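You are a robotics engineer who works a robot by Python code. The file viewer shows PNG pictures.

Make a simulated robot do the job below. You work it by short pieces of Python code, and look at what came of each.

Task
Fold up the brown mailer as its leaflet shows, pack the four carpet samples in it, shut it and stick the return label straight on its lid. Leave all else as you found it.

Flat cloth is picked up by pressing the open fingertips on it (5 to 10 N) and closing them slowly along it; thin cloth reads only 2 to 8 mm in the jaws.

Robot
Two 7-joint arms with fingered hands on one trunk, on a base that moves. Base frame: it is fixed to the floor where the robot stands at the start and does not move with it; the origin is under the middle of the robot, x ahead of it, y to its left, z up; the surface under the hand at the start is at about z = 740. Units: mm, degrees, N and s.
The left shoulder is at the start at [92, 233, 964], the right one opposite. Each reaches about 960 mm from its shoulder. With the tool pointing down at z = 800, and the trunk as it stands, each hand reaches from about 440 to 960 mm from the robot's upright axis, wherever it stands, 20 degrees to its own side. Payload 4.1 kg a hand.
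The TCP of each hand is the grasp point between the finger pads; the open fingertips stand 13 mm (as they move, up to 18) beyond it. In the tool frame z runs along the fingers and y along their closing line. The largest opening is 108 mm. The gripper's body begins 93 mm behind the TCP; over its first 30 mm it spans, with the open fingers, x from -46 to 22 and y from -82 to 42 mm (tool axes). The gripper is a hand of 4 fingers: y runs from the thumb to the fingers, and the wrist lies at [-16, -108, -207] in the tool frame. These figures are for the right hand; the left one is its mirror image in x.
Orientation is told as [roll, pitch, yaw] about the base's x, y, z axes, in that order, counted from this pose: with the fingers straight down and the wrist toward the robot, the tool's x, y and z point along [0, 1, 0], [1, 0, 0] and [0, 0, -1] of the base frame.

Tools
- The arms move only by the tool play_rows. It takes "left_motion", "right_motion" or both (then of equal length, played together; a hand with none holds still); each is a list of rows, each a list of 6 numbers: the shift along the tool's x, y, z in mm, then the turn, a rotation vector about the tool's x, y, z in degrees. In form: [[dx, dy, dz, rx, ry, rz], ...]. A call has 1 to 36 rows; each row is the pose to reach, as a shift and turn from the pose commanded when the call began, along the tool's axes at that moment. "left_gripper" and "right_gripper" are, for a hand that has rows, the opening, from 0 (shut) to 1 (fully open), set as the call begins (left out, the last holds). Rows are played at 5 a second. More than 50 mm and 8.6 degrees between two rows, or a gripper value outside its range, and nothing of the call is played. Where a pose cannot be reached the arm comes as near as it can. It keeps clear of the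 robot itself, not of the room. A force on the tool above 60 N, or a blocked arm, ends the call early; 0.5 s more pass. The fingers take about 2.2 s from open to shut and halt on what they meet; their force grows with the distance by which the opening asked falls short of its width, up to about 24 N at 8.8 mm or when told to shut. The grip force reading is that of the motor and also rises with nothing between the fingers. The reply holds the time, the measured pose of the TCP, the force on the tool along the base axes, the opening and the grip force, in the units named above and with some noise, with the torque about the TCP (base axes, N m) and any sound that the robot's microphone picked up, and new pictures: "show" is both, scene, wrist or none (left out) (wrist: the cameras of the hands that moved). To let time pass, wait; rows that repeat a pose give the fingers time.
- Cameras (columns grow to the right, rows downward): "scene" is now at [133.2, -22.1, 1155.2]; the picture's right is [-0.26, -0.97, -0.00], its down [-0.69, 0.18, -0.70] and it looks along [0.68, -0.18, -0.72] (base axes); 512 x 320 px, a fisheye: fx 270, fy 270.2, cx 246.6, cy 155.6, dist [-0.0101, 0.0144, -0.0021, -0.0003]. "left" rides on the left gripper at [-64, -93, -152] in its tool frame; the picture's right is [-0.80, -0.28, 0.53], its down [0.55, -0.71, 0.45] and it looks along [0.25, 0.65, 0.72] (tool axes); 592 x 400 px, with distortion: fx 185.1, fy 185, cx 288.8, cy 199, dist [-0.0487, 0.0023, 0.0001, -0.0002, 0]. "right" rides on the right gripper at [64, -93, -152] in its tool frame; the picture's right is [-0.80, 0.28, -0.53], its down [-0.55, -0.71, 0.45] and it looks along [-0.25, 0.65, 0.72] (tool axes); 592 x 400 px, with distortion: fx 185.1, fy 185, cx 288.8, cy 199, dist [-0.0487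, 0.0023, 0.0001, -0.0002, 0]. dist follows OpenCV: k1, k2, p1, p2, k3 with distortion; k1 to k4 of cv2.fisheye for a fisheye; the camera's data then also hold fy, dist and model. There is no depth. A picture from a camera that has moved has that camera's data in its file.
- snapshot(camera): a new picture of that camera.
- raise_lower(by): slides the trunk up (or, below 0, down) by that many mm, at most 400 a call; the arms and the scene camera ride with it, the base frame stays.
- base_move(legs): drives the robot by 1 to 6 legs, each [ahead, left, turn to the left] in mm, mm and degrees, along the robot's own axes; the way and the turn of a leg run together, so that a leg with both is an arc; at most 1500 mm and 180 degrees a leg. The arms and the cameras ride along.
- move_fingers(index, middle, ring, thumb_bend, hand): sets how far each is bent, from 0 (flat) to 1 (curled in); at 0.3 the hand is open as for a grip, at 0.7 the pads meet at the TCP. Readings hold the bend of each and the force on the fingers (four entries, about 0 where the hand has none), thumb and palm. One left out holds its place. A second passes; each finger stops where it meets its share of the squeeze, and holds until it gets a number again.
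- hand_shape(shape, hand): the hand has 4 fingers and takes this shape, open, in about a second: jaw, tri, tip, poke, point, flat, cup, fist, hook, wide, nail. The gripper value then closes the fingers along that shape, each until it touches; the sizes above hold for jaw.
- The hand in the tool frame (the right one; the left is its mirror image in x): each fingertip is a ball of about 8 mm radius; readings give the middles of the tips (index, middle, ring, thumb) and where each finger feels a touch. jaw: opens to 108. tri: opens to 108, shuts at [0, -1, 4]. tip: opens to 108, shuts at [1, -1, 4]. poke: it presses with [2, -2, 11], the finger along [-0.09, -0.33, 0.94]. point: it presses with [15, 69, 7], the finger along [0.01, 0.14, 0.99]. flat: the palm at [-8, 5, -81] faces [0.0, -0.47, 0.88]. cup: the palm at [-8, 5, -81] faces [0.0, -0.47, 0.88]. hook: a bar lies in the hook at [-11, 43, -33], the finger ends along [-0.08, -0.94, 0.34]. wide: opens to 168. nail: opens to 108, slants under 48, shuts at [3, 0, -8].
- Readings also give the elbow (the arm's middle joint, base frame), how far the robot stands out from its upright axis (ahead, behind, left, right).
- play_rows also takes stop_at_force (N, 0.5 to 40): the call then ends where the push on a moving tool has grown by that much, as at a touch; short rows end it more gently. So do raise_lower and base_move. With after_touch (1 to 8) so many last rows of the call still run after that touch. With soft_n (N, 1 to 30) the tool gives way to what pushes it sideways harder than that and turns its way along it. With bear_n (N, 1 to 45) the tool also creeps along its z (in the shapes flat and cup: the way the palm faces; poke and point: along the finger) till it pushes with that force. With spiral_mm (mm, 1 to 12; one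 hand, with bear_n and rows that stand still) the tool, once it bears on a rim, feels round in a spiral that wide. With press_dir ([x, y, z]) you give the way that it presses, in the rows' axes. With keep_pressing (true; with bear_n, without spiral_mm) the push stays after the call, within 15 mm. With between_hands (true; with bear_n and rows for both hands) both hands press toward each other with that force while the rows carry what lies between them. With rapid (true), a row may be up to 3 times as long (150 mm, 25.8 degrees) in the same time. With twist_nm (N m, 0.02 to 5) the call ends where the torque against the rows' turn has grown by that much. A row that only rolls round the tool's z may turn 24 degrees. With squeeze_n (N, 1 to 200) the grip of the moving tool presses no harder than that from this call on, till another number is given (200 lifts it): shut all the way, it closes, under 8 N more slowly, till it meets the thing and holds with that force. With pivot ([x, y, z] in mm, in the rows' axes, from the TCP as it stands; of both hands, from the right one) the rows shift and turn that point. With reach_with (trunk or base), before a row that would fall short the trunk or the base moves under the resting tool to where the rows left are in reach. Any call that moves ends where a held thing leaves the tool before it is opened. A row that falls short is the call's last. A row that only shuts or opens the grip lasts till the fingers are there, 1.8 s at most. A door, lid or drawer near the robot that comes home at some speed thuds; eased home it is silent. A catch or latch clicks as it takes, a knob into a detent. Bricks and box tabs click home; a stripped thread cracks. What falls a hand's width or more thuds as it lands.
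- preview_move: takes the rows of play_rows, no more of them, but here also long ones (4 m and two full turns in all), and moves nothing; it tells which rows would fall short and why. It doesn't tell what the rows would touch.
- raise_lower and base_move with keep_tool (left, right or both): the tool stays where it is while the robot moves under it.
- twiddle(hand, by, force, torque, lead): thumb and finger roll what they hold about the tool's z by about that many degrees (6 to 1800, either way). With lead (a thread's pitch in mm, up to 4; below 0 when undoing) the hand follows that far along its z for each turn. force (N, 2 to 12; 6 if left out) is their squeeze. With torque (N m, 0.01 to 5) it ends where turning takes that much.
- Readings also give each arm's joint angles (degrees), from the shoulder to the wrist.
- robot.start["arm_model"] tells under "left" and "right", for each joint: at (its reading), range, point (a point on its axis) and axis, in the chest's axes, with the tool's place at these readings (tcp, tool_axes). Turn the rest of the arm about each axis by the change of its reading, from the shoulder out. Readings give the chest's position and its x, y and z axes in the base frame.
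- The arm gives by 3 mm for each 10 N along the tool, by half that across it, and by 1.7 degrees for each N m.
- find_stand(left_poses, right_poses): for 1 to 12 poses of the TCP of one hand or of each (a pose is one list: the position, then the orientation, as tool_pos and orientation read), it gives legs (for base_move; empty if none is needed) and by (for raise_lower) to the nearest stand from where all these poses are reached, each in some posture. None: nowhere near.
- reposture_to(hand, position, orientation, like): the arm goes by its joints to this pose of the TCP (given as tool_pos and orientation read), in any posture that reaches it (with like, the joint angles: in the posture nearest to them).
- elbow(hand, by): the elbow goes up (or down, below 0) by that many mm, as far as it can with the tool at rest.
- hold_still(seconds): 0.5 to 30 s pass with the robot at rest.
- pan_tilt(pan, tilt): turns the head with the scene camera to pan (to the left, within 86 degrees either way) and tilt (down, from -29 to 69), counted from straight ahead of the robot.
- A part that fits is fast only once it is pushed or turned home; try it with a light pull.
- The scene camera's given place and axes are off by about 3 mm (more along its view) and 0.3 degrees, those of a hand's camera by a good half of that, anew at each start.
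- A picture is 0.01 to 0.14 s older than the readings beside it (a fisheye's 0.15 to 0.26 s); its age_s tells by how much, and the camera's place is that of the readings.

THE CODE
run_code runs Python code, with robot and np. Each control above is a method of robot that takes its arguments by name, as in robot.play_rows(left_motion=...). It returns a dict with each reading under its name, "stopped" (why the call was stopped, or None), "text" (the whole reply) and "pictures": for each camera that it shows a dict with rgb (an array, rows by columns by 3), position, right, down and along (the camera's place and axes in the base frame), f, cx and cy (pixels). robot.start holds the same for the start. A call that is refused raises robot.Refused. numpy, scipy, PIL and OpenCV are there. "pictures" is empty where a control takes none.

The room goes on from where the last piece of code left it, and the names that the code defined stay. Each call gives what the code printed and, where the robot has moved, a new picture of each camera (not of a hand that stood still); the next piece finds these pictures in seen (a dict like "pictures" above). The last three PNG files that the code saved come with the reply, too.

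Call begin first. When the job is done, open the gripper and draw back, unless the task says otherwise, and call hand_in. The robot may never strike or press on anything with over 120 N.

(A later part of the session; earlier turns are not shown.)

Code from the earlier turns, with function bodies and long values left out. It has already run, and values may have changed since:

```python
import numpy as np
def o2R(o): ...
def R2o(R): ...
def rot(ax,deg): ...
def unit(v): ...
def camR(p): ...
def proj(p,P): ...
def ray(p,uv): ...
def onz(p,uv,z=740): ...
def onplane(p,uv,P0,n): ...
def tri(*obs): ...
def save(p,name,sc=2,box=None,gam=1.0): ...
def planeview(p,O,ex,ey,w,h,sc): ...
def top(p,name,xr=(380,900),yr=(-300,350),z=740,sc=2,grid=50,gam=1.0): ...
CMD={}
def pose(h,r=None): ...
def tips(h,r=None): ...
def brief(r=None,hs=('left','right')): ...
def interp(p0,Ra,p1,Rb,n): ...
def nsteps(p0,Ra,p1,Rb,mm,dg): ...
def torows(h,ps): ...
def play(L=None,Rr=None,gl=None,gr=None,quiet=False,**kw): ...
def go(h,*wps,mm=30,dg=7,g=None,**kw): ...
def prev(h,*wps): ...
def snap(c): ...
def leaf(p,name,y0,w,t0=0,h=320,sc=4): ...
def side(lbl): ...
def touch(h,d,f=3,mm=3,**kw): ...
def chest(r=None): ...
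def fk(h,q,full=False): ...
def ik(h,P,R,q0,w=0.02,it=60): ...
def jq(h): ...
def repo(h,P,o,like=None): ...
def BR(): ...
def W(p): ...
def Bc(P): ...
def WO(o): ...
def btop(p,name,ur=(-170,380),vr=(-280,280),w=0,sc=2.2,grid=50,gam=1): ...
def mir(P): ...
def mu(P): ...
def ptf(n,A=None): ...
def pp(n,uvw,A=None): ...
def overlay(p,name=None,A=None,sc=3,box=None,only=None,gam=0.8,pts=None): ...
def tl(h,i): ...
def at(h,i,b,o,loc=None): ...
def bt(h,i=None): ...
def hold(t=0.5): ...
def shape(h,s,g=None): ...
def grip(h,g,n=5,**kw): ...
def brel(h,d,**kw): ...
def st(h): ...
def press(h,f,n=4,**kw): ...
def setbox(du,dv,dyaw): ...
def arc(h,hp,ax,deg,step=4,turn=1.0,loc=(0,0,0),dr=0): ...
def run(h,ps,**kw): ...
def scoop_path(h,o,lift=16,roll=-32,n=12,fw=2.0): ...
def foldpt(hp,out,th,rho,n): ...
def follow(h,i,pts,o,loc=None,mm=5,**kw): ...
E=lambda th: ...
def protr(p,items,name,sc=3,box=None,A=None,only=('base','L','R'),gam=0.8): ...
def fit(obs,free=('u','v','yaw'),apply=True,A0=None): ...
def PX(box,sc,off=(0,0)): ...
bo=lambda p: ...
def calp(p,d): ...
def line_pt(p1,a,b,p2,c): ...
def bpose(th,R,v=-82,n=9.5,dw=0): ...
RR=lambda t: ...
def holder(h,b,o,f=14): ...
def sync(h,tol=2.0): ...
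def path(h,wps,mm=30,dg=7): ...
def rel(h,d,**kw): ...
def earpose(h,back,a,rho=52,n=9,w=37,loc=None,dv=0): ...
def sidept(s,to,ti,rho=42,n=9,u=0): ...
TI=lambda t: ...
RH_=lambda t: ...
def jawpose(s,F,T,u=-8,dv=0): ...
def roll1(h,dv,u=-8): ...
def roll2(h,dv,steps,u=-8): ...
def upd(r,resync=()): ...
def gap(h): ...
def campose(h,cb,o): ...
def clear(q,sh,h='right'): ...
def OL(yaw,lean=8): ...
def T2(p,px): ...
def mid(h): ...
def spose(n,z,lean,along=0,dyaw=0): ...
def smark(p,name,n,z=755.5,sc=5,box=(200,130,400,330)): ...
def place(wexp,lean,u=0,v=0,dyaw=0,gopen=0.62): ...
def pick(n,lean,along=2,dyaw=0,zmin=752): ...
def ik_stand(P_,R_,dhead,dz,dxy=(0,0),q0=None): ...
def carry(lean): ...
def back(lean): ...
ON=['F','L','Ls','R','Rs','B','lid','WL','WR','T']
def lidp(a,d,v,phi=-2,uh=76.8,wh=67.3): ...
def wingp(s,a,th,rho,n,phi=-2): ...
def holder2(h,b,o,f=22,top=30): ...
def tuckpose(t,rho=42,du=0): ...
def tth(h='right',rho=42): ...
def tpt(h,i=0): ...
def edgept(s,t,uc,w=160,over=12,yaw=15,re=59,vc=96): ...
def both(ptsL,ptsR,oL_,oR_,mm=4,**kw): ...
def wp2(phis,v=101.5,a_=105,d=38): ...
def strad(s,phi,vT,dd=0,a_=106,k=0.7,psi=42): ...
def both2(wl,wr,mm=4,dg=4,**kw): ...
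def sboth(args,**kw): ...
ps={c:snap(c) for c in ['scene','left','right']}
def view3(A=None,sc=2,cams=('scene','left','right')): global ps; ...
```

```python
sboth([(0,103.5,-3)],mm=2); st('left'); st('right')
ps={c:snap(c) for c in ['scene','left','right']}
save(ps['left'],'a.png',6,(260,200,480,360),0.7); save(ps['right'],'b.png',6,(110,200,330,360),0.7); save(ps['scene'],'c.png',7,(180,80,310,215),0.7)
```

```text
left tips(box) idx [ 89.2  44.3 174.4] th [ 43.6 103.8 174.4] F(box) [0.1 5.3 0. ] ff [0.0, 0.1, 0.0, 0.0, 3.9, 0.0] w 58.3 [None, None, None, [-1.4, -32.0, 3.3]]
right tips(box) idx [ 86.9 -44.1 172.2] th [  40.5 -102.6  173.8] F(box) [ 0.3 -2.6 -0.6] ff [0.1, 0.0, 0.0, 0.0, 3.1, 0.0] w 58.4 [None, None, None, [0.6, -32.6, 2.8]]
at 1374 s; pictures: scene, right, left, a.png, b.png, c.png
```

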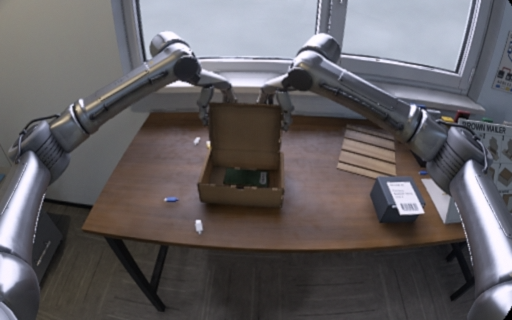

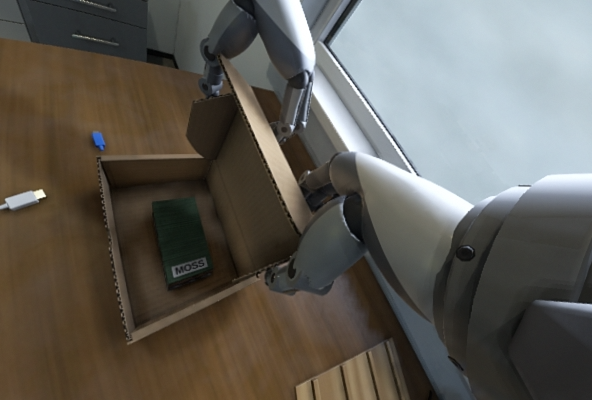

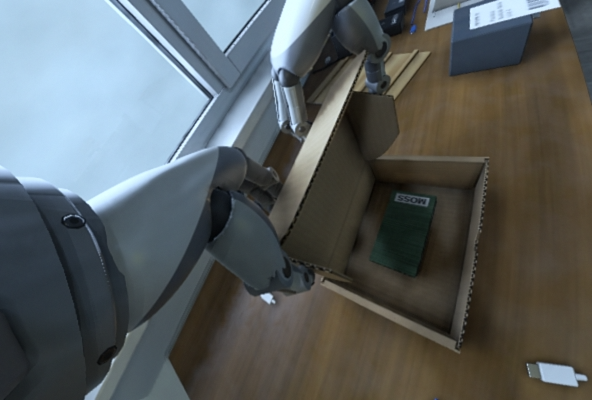

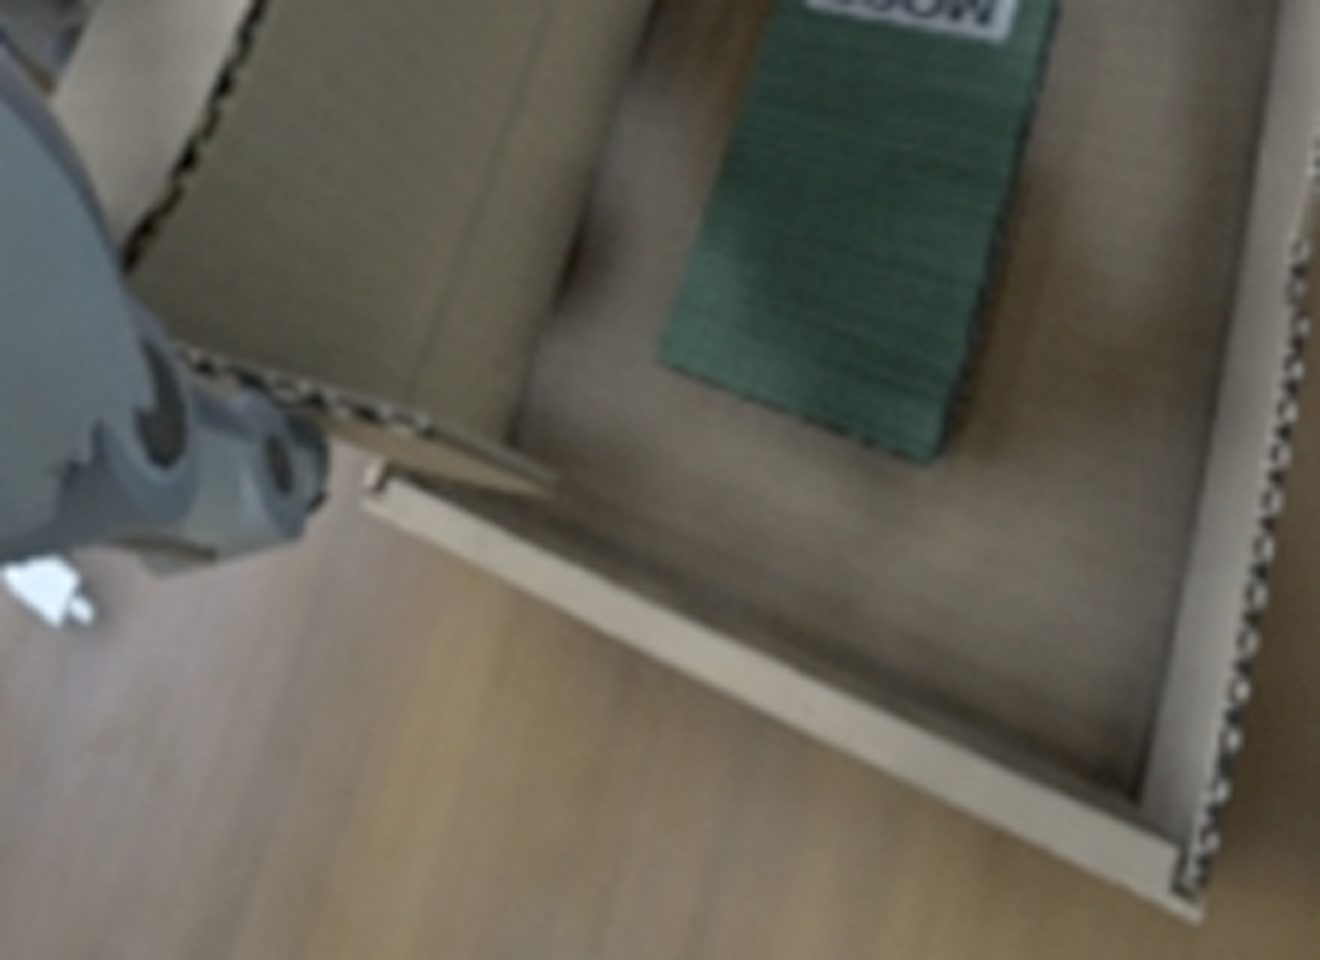

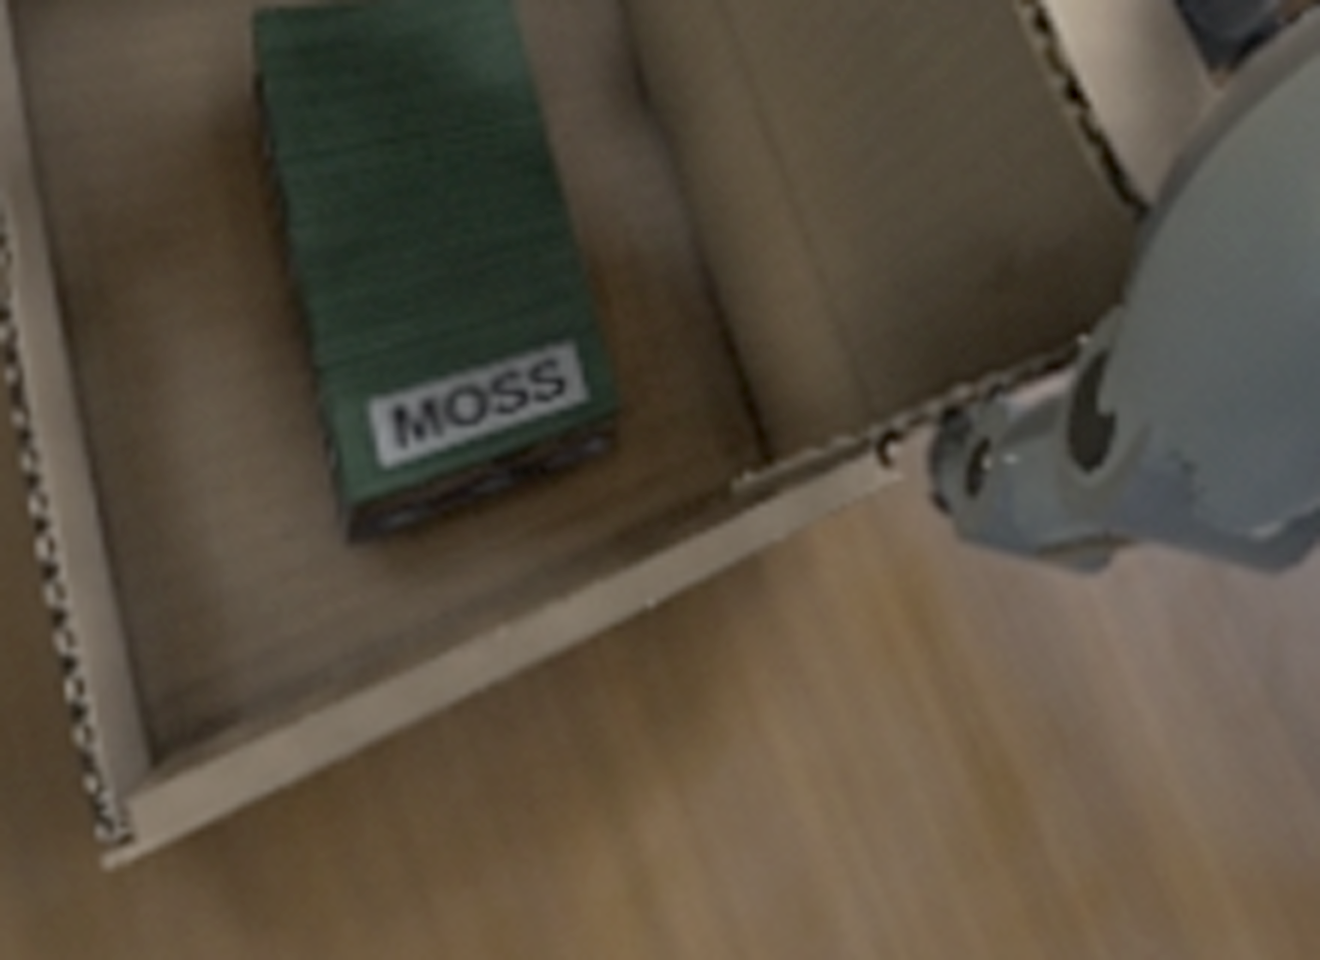

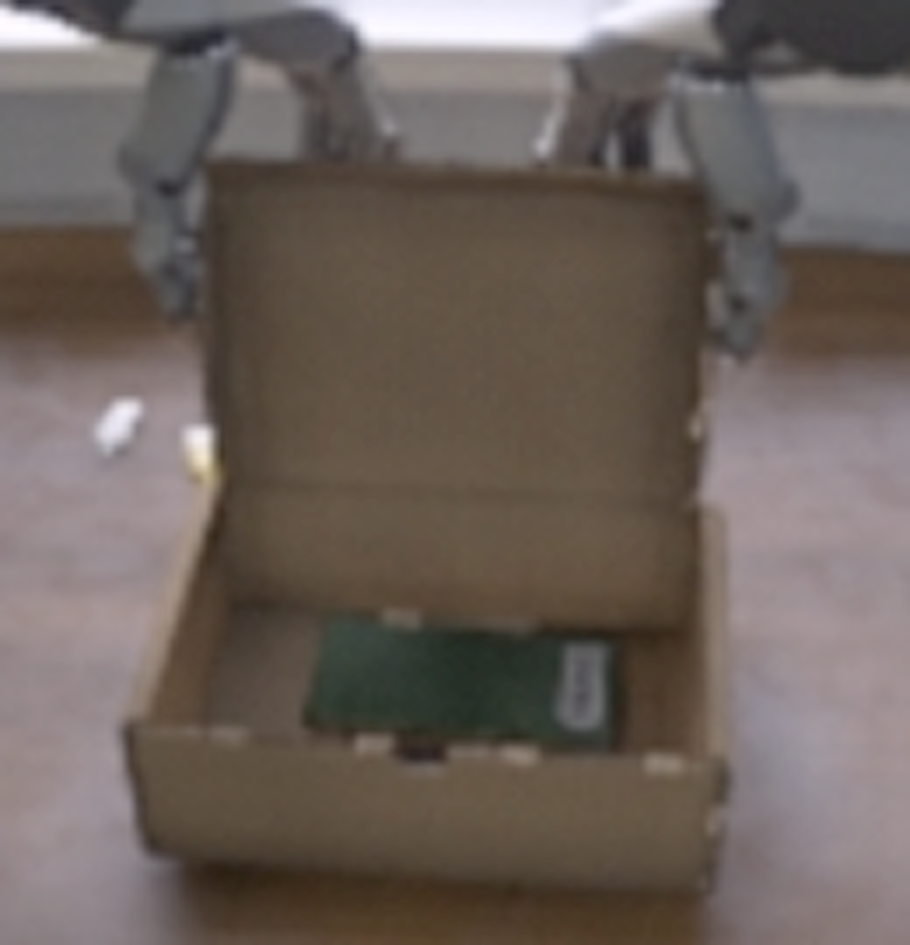

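```python
setbox(-1,1.5,0)
for phi,dd in ((2,-1),(6,0),(11,0),(16,0)):
    sboth([(phi,103.5,dd)],mm=3); print(phi); st('left'); st('right')
view3({'WL':93,'WR':93,'lid':18,'T':58})
```

```text
{'O': array([581.8, 127.2, 743. ]), 'yaw': np.float64(-0.7581096602033153)}
2
left tips(box) idx [ 83.5  44.  173.8] th [ 38.3 102.8 172.1] F(box) [1.1 1.6 0.4] ff [0.0, 0.0, 0.0, 0.0, 2.0, 0.1] w 57.9 [None, None, None, [-1.4, -31.2, 2.4]]
right tips(box) idx [ 81.6 -45.1 171.4] th [  35.9 -102.8  171.7] F(box) [-0.1 -2.   0.7] ff [0.0, 0.0, 0.1, 0.1, 2.8, 0.0] w 58.0 [None, None, None, [12.8, -33.5, -64.7]]
6
left tips(box) idx [ 74.3  42.8 172.6] th [ 28.7 101.2 169.9] F(box) [-0.9  2.8  0.1] ff [0.1, 0.0, 0.1, 0.0, 2.0, 0.0] w 58.5 [None, None, None, [-1.3, -32.1, 2.4]]
right tips(box) idx [ 72.8 -44.7 170.1] th [  27.8 -102.4  167.8] F(box) [ 0.6 -1.7  0.7] ff [0.2, 0.0, 0.0, 0.1, 1.9, 0.0] w 57.6 [None, None, None, [1.2, -30.7, 3.2]]
11
left tips(box) idx [ 66.2  42.7 171. ] th [ 20.6 101.  166. ] F(box) [-0.3  2.1  0.4] ff [0.0, 0.1, 0.0, 0.1, 1.5, 0.0] w 58.5 [None, None, None, [-1.5, -32.0, 3.0]]
right tips(box) idx [ 65.4 -43.7 168. ] th [  19.8 -103.2  163.2] F(box) [-0.4 -2.6  3. ] ff [0.3, 0.1, 0.0, 0.1, 2.9, 0.1] w 58.6 [[12.9, 31.5, 3.2], None, None, [12.8, -33.4, -63.4]]
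16
left tips(box) idx [ 56.5  43.8 169.2] th [ 11.3 104.5 161.8] F(box) [-0.5  1.9  1.4] ff [0.0, 0.0, 0.0, 0.1, 2.1, 0.1] w 58.5 [None, None, None, [-1.2, -32.1, 2.9]]
right tips(box) idx [ 57.3 -42.3 164.2] th [  10.6 -102.4  156.3] F(box) [ 0.9 -2.   3.1] ff [1.1, 0.1, 0.0, 0.1, 3.0, 0.0] w 59.9 [[12.8, 34.1, 4.6], None, None, [12.0, -33.3, -63.3]]
at 1378 s; pictures: scene, right, left, o_scene.png, o_left.png, o_right.png
```

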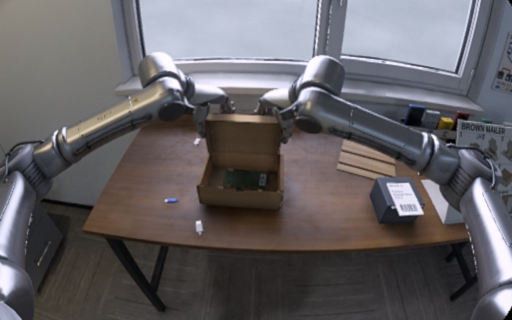

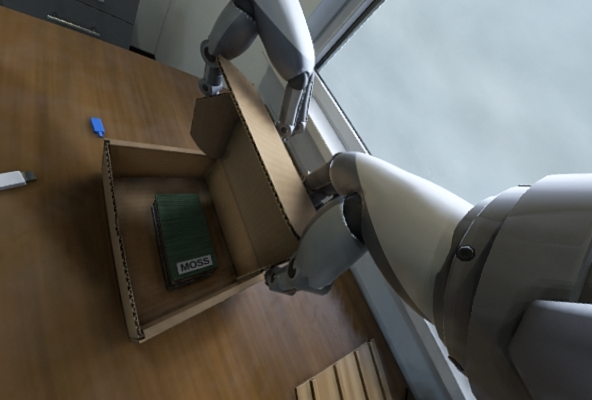

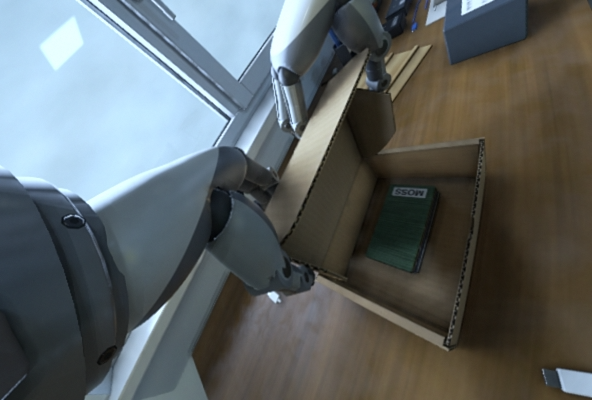

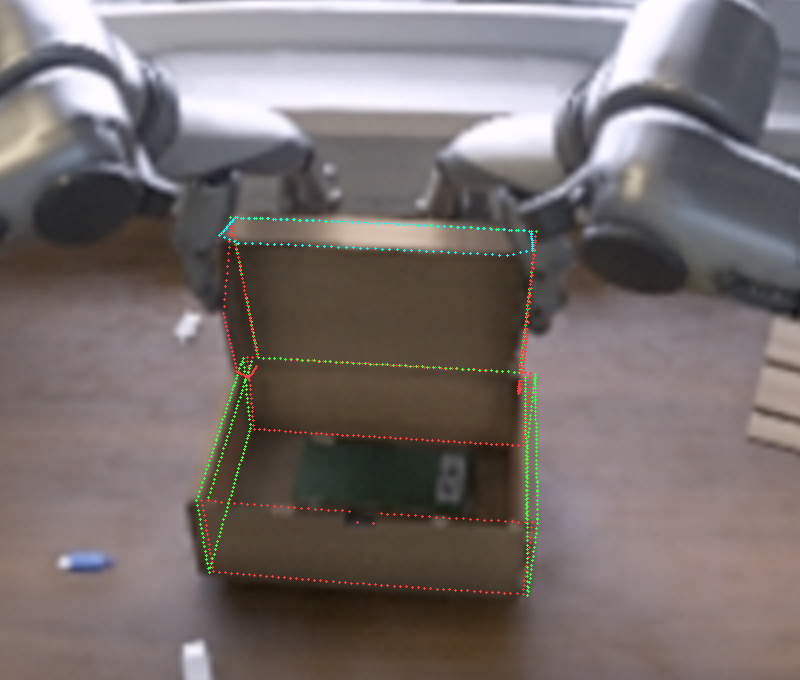

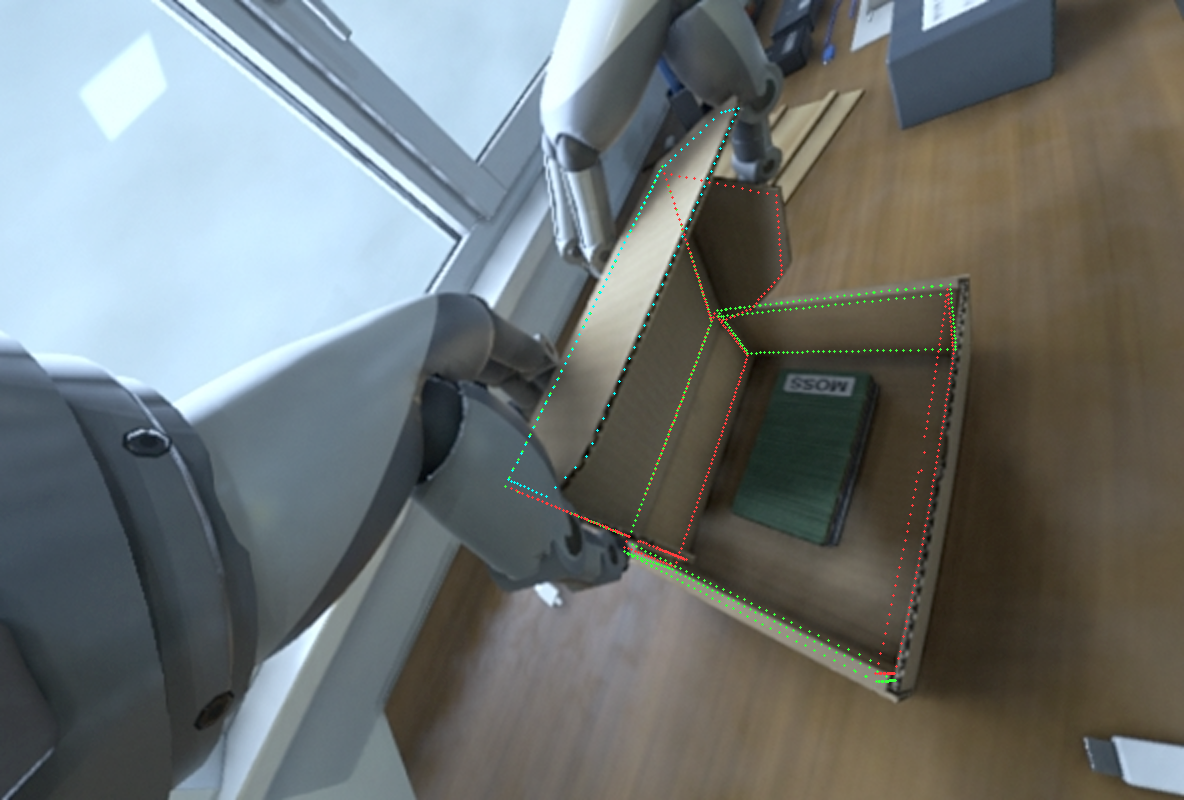

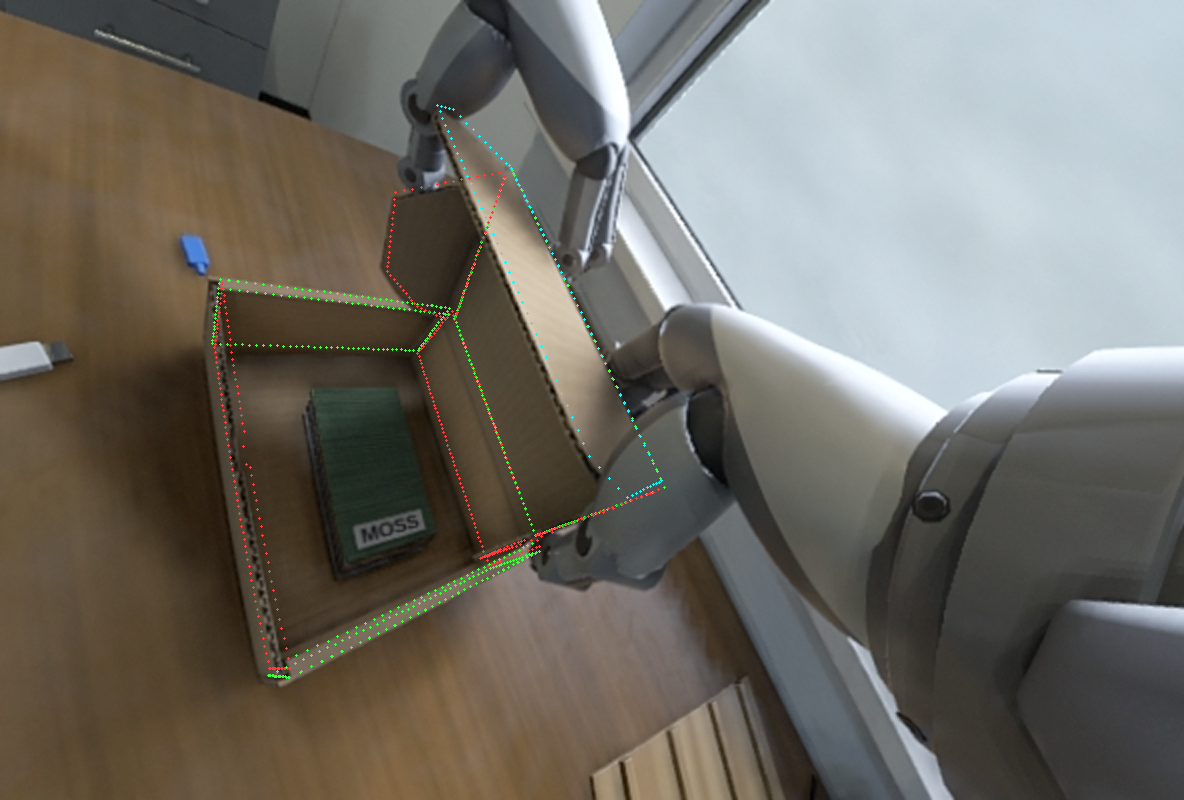

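```python
print(tpt('right',3), lidp(147,0,-96,16))
setbox(-2,0,0)
for phi,dd in ((21,0),(27,0)):
    sboth([(phi,104,dd)],mm=3); print(phi); st('left'); st('right'); print(tpt('left',3),tpt('right',3))
ps={c:snap(c) for c in ['scene','left','right']}
save(ps['left'],'a.png',4,(240,60,520,370),0.7); save(ps['right'],'b.png',4,(80,60,360,370),0.7); overlay(ps['scene'],'c.png',{'WL':93,'WR':93,'lid':29,'T':58},7,(180,80,310,215),ON)
```

```text
[ -9.6 -87.3 220.3] [ 36.3 -96.  208.6]
{'O': array([579.8, 127.3, 743. ]), 'yaw': np.float64(-0.7581096602033153)}
21
left tips(box) idx [ 48.6  44.8 164.4] th [  4.2 103.7 154.3] F(box) [0.5 1.9 1.3] ff [0.3, 0.1, 0.0, 0.0, 1.9, 0.0] w 58.5 [None, None, None, [-0.9, -31.0, 3.1]]
right tips(box) idx [ 50.1 -42.2 163.1] th [  4.3 -97.7 153.6] F(box) [ 1.  -0.3  2.5] ff [1.6, 0.0, 0.0, 0.0, 2.7, 0.0] w 54.7 [[12.3, 33.0, 4.1], None, None, [11.9, -34.2, -63.1]]
[  4.7  96.1 154.2] [-20.8 -86.9 214.6]
27
left tips(box) idx [ 40.1  43.8 160.7] th [ -5.2 103.7 147.4] F(box) [-1.2  2.3  1.3] ff [0.3, 0.0, 0.0, 0.1, 2.6, 0.0] w 58.9 [None, None, None, [-0.7, -31.5, 3.3]]
right tips(box) idx [ 40.  -42.4 159.8] th [  -5.  -101.3  145.8] F(box) [ 1.9 -2.2  2.5] ff [2.1, 0.0, 0.1, 0.0, 2.2, 0.0] w 56.7 [[11.7, 32.4, 5.4], None, None, [0.1, -32.3, 3.2]]
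[ -3.   95.7 147.2] [ -4.4 -94.5 146. ]
at 1381 s; pictures: scene, right, left, a.png, b.png, c.png
```

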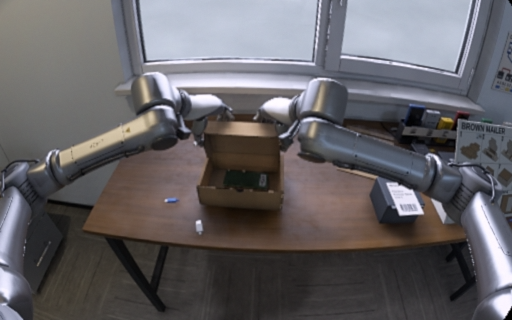

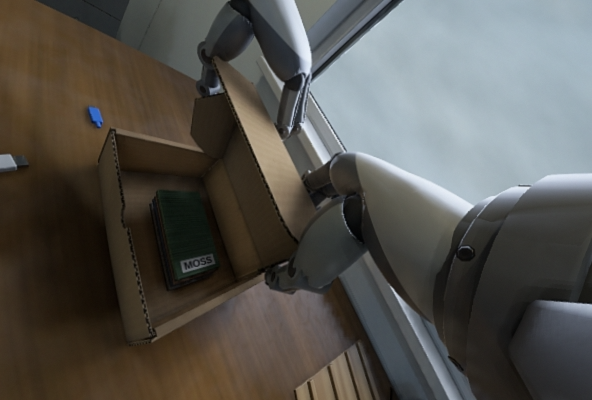

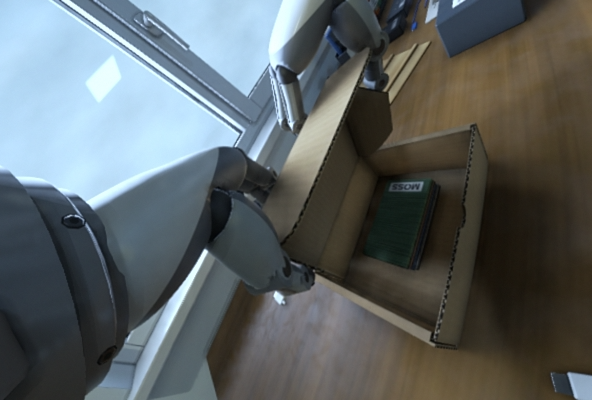

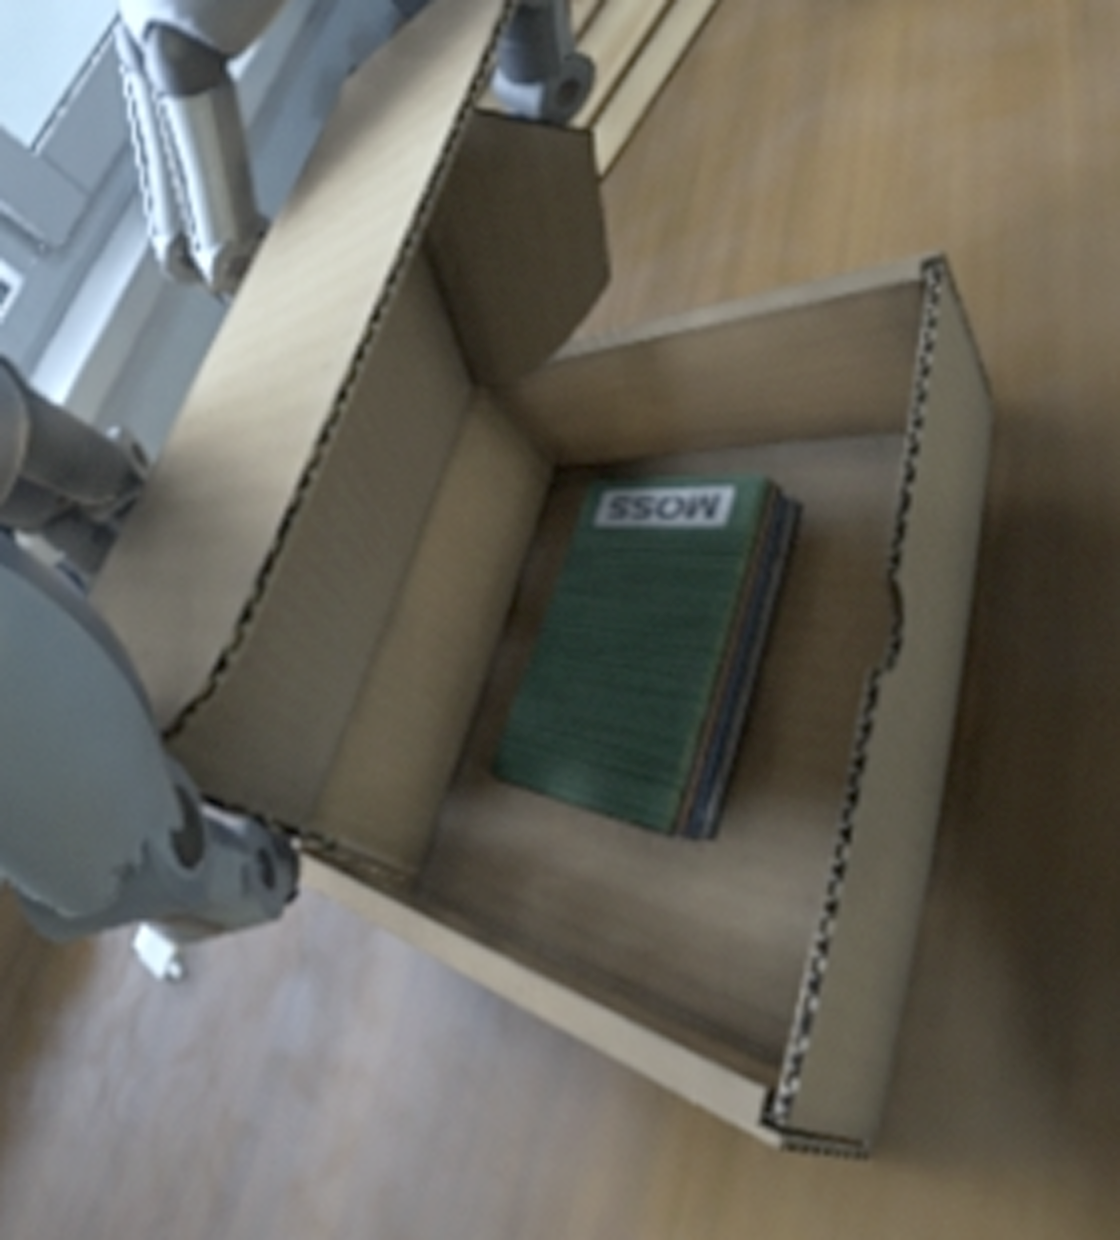

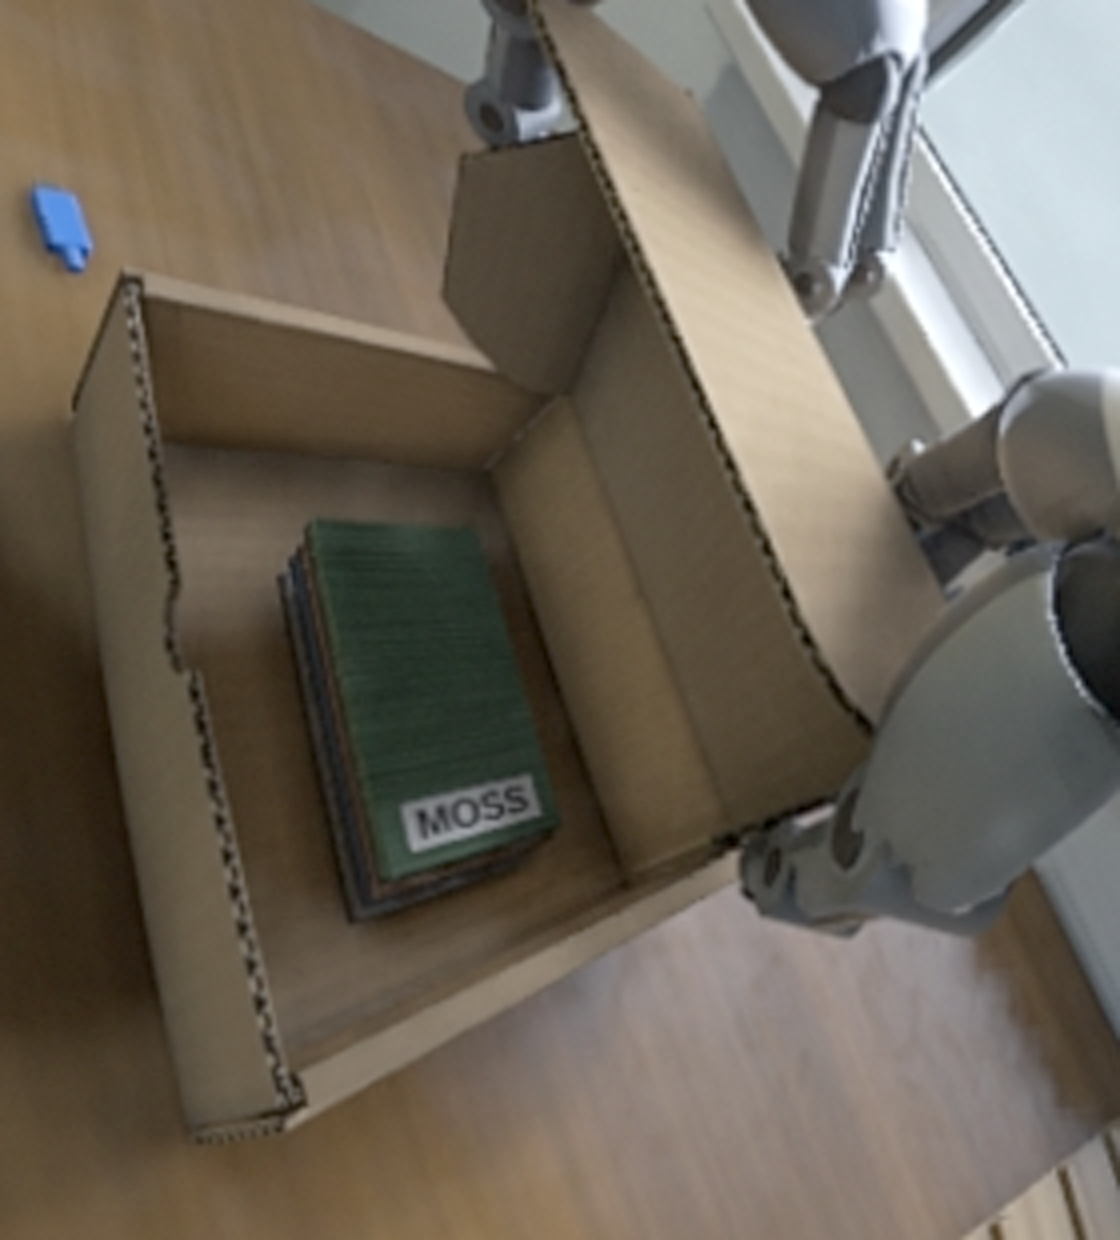

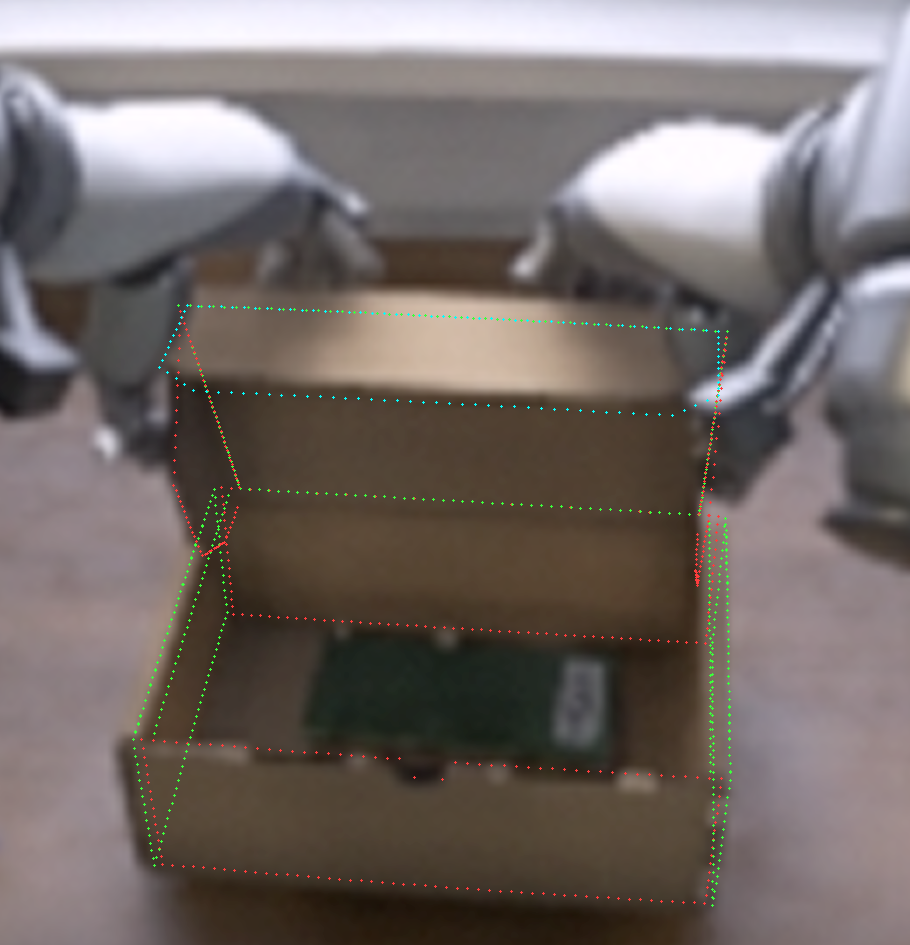

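```python
for phi,dd in ((33,0),(39,0),(45,0),(50,0)):
    r=sboth([(phi,104.5,dd)],mm=3); print(phi); st('left'); st('right')
    if r['stopped'] or max(np.linalg.norm(r['left_force']),np.linalg.norm(r['right_force']))>9: break
print(jq('left'),jq('right'))
ps={c:snap(c) for c in ['scene','left','right']}
A={'WL':92,'WR':92,'lid':phi,'T':58}
overlay(ps['left'],'a.png',A,4,(240,30,520,370),ON); overlay(ps['right'],'b.png',A,4,(60,30,340,370),ON); overlay(ps['scene'],'c.png',A,7,(180,90,310,225),ON)
```

```text
33
left tips(box) idx [ 32.9  43.8 156.3] th [-10.  103.3 138.6] F(box) [-1.6  2.1  0.9] ff [0.0, 0.0, 0.0, 0.1, 2.1, 0.0] w 58.8 [None, None, None, [-0.7, -31.8, 3.1]]
right tips(box) idx [ 32.4 -43.4 154.9] th [ -12.3 -103.6  137.5] F(box) [ 1.7 -1.3  3.8] ff [2.8, 0.0, 0.1, 0.0, 2.0, 0.1] w 56.6 [[11.7, 34.5, 4.9], None, None, [3.0, -32.2, 3.1]]
39
left tips(box) idx [ 23.2  43.8 148.1] th [-18.5 103.4 127.8] F(box) [-1.3  2.3  0.8] ff [0.1, 0.0, 0.0, 0.0, 2.2, 0.0] w 58.4 [None, None, None, [-1.6, -32.3, 3.4]]
right tips(box) idx [ 24.2 -42.5 148.2] th [ -18.8 -102.8  127.5] F(box) [ 0.5 -1.2  3.3] ff [2.7, 0.0, 0.0, 0.1, 1.4, 0.0] w 56.7 [[12.1, 34.1, 4.4], None, None, [1.8, -32.6, 2.8]]
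45
left tips(box) idx [ 17.5  44.3 142.4] th [-22.8 104.3 119.1] F(box) [0.2 1.4 0.4] ff [0.1, 0.0, 0.1, 0.0, 1.9, 0.1] w 58.6 [None, None, None, [-1.3, -32.1, 3.0]]
right tips(box) idx [ 17.5 -42.2 140.6] th [ -23.9 -102.5  116.8] F(box) [ 0.4 -0.7  4.3] ff [2.7, 0.1, 0.1, 0.1, 1.5, 0.0] w 57.0 [[11.5, 33.5, 4.7], None, None, [2.5, -32.0, 3.0]]
50
left tips(box) idx [ 12.3  45.1 135.7] th [-26.5 105.1 110. ] F(box) [-1.7  3.5  1.1] ff [0.1, 0.1, 0.1, 0.0, 3.2, 0.1] w 58.9 [None, None, None, [-10.0, -37.0, -60.9]]
right tips(box) idx [ 10.5 -43.6 135. ] th [ -29.5 -103.9  108.8] F(box) [ 1.  -2.1  2.9] ff [2.9, 0.1, 0.0, 0.0, 1.4, 0.0] w 57.2 [[12.5, 33.5, 5.6], None, None, [1.5, -32.2, 3.2]]
[ 41.6  51.6 -47.9 122.8  16.7 -53.5  30.6] [ 54.9  39.6 -62.9 117.9   7.8 -63.3  44. ]
at 1386 s; pictures: scene, right, left, a.png, b.png, c.png
```

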